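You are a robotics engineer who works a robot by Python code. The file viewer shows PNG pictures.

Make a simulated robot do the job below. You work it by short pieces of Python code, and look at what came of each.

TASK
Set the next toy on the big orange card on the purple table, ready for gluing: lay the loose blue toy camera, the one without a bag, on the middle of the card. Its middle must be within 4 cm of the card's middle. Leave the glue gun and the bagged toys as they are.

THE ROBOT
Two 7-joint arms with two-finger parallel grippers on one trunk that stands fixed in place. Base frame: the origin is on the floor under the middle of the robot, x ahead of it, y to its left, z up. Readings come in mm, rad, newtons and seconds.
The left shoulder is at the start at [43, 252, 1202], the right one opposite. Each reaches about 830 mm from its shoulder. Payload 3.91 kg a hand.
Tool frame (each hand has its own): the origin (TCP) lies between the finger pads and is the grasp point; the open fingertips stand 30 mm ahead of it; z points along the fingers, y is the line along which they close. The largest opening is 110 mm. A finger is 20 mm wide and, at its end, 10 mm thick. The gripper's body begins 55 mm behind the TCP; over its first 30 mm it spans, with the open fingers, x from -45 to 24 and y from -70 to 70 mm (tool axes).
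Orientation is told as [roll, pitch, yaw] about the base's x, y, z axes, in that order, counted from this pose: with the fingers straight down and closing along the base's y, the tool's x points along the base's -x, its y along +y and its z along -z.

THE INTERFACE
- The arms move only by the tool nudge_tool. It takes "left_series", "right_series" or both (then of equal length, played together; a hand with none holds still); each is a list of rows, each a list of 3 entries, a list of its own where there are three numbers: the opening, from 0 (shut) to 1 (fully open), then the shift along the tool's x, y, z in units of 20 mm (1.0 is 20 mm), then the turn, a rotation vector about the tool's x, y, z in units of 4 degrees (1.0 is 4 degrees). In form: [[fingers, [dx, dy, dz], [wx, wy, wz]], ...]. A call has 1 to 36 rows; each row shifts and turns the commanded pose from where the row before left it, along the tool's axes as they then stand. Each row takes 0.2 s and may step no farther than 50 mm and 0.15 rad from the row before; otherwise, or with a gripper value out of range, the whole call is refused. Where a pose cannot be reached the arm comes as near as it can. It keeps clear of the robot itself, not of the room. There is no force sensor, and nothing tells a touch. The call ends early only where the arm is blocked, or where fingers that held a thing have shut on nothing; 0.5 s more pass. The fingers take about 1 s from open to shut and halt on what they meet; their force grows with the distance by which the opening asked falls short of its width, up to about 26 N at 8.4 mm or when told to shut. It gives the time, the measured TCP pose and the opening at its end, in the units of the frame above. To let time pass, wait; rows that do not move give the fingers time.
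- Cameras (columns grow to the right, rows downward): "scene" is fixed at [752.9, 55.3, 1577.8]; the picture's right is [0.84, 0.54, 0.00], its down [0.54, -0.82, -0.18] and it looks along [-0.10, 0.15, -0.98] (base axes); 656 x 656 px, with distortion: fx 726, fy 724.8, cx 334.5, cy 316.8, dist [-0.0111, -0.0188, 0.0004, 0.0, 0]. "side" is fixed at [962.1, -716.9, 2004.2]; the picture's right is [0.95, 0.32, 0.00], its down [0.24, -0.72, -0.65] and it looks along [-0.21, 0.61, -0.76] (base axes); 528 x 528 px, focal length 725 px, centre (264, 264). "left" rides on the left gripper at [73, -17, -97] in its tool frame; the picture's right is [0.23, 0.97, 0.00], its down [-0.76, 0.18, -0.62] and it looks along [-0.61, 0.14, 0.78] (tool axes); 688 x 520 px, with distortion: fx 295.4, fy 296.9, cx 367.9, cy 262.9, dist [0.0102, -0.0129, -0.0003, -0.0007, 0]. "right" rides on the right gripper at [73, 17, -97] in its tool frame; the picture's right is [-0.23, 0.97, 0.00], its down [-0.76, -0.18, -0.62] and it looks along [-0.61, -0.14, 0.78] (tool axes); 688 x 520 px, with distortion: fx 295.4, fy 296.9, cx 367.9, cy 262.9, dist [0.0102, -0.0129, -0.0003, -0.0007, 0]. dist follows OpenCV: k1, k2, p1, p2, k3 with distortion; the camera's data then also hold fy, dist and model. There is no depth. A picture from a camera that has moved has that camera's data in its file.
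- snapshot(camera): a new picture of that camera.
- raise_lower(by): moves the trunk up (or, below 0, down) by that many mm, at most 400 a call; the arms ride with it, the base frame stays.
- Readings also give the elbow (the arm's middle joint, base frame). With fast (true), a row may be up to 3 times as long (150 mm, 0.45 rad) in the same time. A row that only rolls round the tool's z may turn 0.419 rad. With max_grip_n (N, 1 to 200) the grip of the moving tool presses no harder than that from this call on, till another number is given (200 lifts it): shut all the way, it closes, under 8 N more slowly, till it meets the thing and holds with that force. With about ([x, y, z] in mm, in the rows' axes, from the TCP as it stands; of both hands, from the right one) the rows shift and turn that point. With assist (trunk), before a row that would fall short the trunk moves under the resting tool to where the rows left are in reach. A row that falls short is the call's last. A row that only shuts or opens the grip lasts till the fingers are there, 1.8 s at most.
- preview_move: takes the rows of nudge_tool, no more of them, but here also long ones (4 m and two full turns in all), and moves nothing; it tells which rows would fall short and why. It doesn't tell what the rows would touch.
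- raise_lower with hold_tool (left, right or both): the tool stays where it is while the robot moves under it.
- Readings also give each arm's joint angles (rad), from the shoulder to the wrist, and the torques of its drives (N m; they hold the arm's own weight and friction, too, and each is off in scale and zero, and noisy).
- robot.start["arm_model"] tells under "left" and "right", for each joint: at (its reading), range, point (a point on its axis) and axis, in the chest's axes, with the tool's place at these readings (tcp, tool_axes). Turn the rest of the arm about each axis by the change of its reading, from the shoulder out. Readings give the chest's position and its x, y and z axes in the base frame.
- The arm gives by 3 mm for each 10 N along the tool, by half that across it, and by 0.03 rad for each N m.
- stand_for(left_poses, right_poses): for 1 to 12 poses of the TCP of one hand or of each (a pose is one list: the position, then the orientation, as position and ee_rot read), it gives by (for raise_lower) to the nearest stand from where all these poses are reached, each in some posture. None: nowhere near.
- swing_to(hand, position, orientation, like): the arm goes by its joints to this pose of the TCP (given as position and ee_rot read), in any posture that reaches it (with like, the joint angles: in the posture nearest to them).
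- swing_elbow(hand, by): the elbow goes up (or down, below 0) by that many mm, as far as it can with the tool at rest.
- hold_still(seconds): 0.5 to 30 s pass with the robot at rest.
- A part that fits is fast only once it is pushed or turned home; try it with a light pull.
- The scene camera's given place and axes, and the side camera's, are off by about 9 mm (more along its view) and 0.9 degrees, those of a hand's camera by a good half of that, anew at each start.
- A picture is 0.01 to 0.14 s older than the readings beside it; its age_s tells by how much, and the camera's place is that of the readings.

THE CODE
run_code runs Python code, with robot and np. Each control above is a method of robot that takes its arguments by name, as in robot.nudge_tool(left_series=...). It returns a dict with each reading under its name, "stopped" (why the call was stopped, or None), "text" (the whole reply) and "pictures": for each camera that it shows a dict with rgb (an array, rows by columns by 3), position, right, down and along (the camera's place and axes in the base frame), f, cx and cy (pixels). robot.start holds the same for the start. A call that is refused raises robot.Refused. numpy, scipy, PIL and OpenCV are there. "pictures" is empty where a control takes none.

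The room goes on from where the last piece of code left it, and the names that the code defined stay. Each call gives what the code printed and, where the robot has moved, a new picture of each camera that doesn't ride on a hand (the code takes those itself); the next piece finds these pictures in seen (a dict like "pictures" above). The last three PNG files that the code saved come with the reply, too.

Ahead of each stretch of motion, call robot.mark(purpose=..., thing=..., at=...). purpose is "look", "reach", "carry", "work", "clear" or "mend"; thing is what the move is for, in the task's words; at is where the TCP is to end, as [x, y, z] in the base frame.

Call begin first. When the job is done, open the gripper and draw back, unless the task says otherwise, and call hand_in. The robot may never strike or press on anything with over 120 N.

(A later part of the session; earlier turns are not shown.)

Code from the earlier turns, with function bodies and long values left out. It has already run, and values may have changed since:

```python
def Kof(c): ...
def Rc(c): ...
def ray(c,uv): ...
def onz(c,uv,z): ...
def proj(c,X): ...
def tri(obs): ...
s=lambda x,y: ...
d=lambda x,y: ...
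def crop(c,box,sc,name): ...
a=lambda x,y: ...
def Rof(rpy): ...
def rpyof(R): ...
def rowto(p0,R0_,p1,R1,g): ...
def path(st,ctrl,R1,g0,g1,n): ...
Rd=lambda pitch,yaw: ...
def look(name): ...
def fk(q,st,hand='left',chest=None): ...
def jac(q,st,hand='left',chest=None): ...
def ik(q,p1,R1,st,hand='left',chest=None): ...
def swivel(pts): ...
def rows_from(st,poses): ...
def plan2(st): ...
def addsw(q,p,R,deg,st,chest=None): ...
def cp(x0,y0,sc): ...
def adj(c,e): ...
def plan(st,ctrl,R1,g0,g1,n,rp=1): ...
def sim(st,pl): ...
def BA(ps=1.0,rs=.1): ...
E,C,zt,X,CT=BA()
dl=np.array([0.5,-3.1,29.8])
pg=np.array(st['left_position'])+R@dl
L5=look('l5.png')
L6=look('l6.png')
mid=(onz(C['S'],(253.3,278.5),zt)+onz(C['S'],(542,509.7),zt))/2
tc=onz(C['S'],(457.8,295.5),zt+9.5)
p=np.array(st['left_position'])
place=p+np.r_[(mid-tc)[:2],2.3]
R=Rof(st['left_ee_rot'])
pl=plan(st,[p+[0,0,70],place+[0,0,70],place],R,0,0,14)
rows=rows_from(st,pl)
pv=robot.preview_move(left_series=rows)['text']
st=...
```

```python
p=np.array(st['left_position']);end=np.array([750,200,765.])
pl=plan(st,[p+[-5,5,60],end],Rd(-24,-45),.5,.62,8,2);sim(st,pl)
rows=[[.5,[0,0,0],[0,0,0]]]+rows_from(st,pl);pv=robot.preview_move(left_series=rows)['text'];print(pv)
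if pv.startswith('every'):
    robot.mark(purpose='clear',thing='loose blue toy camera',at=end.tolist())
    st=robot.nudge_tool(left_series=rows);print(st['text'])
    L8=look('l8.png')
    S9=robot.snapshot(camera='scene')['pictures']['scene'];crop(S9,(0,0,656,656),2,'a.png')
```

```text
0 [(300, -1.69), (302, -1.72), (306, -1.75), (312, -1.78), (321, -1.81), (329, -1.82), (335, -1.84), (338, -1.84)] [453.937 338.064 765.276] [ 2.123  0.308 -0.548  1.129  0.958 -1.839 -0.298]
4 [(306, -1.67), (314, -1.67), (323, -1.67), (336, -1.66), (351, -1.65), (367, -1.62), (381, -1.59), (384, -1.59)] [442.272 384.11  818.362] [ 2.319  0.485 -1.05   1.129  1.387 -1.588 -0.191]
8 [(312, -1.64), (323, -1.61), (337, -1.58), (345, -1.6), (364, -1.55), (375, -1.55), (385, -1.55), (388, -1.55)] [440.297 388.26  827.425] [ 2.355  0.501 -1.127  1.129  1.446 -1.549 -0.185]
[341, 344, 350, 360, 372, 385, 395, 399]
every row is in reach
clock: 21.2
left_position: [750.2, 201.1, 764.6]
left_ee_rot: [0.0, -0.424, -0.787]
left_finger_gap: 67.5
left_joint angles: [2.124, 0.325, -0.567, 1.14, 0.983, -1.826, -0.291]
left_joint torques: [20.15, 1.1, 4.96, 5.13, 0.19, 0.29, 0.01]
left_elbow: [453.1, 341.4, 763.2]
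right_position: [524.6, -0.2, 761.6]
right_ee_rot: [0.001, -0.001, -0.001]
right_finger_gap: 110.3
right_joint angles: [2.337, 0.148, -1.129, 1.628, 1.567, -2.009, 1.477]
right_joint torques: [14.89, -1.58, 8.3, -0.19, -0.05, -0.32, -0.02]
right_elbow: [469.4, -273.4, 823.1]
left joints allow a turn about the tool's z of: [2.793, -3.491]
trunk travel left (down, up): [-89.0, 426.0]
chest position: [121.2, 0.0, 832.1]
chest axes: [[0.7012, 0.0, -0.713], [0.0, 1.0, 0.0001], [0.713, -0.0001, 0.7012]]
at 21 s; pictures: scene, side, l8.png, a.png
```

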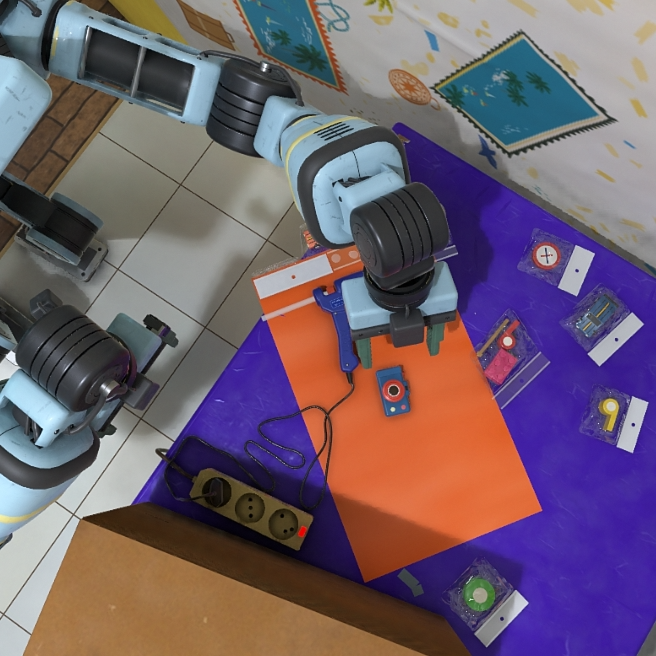

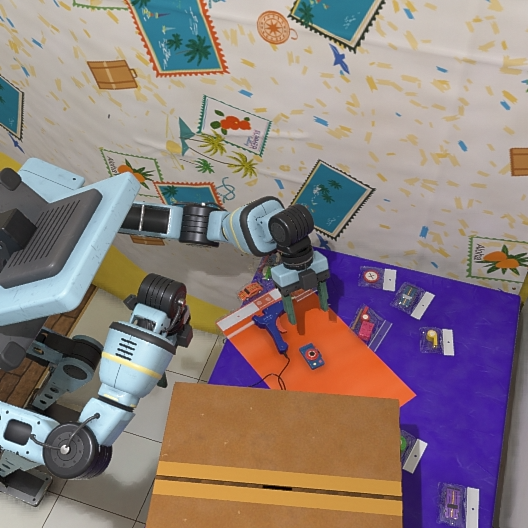

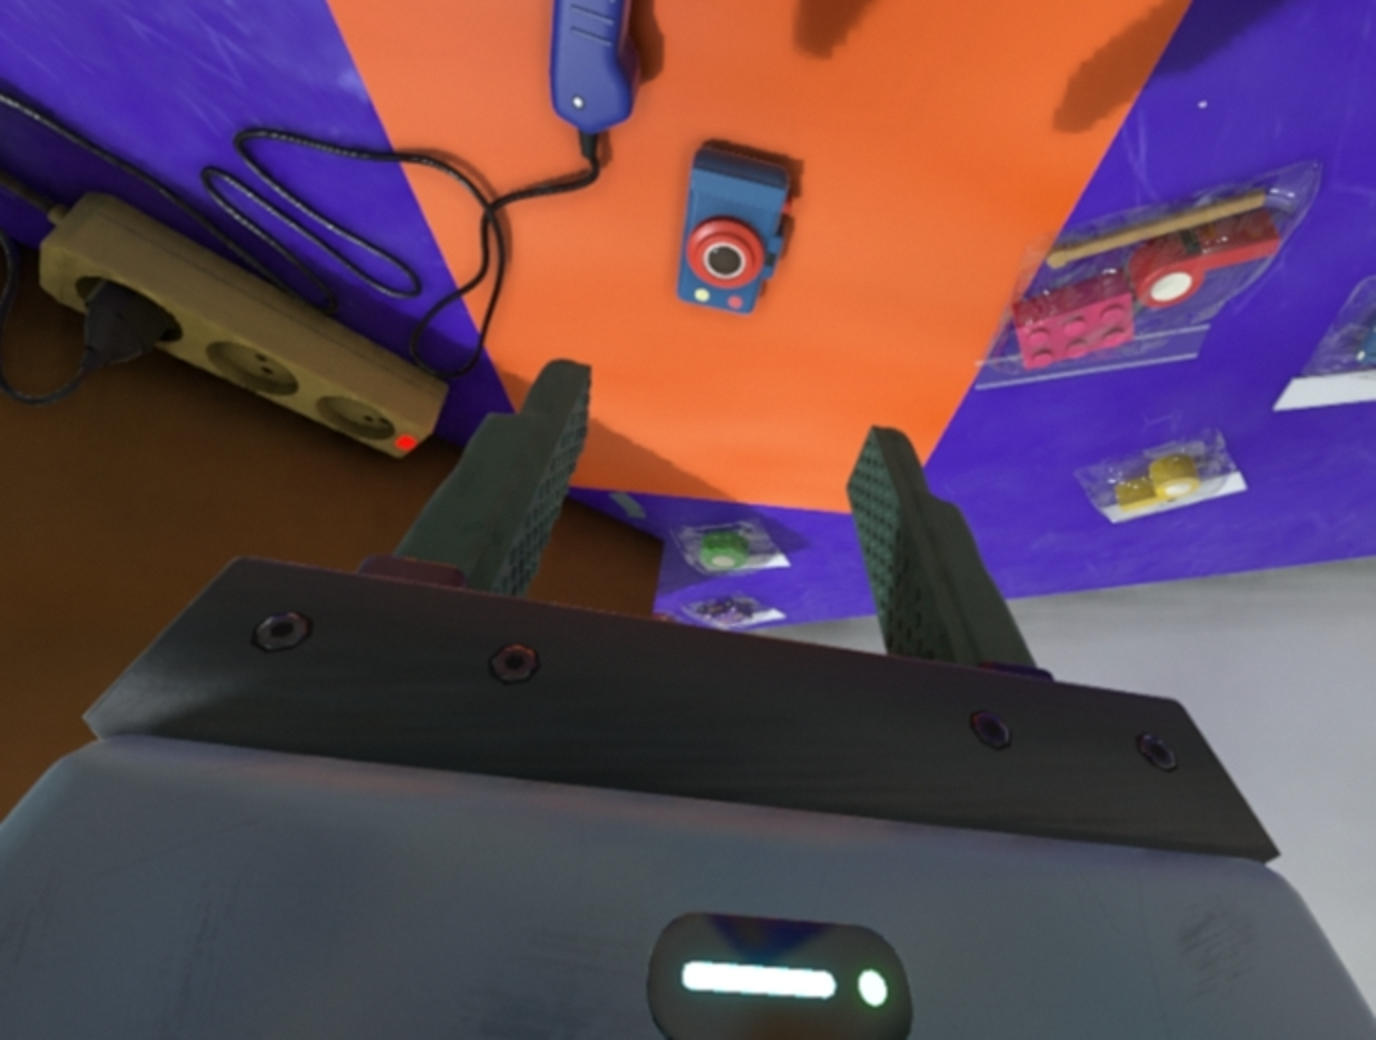

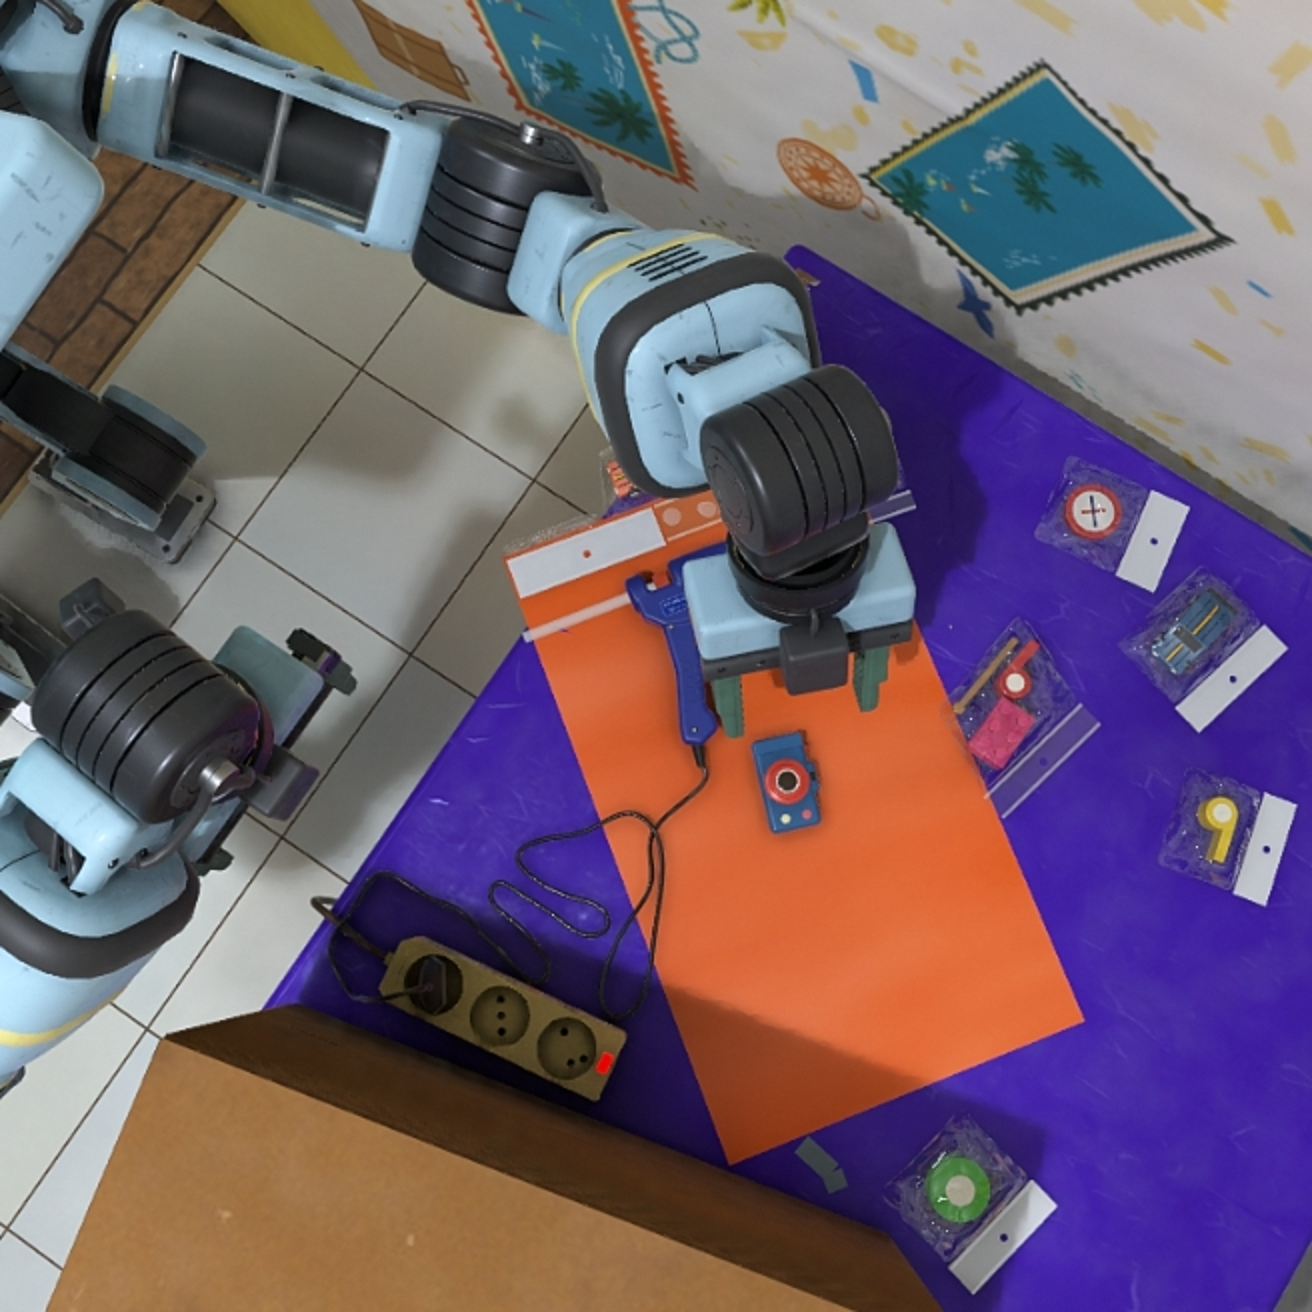

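```python
m1=(onz(C['S'],s(505,558),zt)+onz(C['S'],s(1084,1020),zt))/2
m0=(onz(C['S'],s(497,560),zt)+onz(C['S'],s(1075,1021),zt))/2
t1=np.mean([onz(C['S'],s(*p),zt+10) for p in [(752,742),(801,730),(820,822),(772,833)]],0)
print(m1,t1,np.linalg.norm((m1-t1)[:2]),np.linalg.norm(m1-m0))
```

```text
[781.442 165.798 618.072] [780.498 165.145 628.072] 1.1474985960983657 5.672773290050616
at 21 s; pictures: none, as the robot has not moved
```

Request:
hand_in()

```text
Handed in.
```

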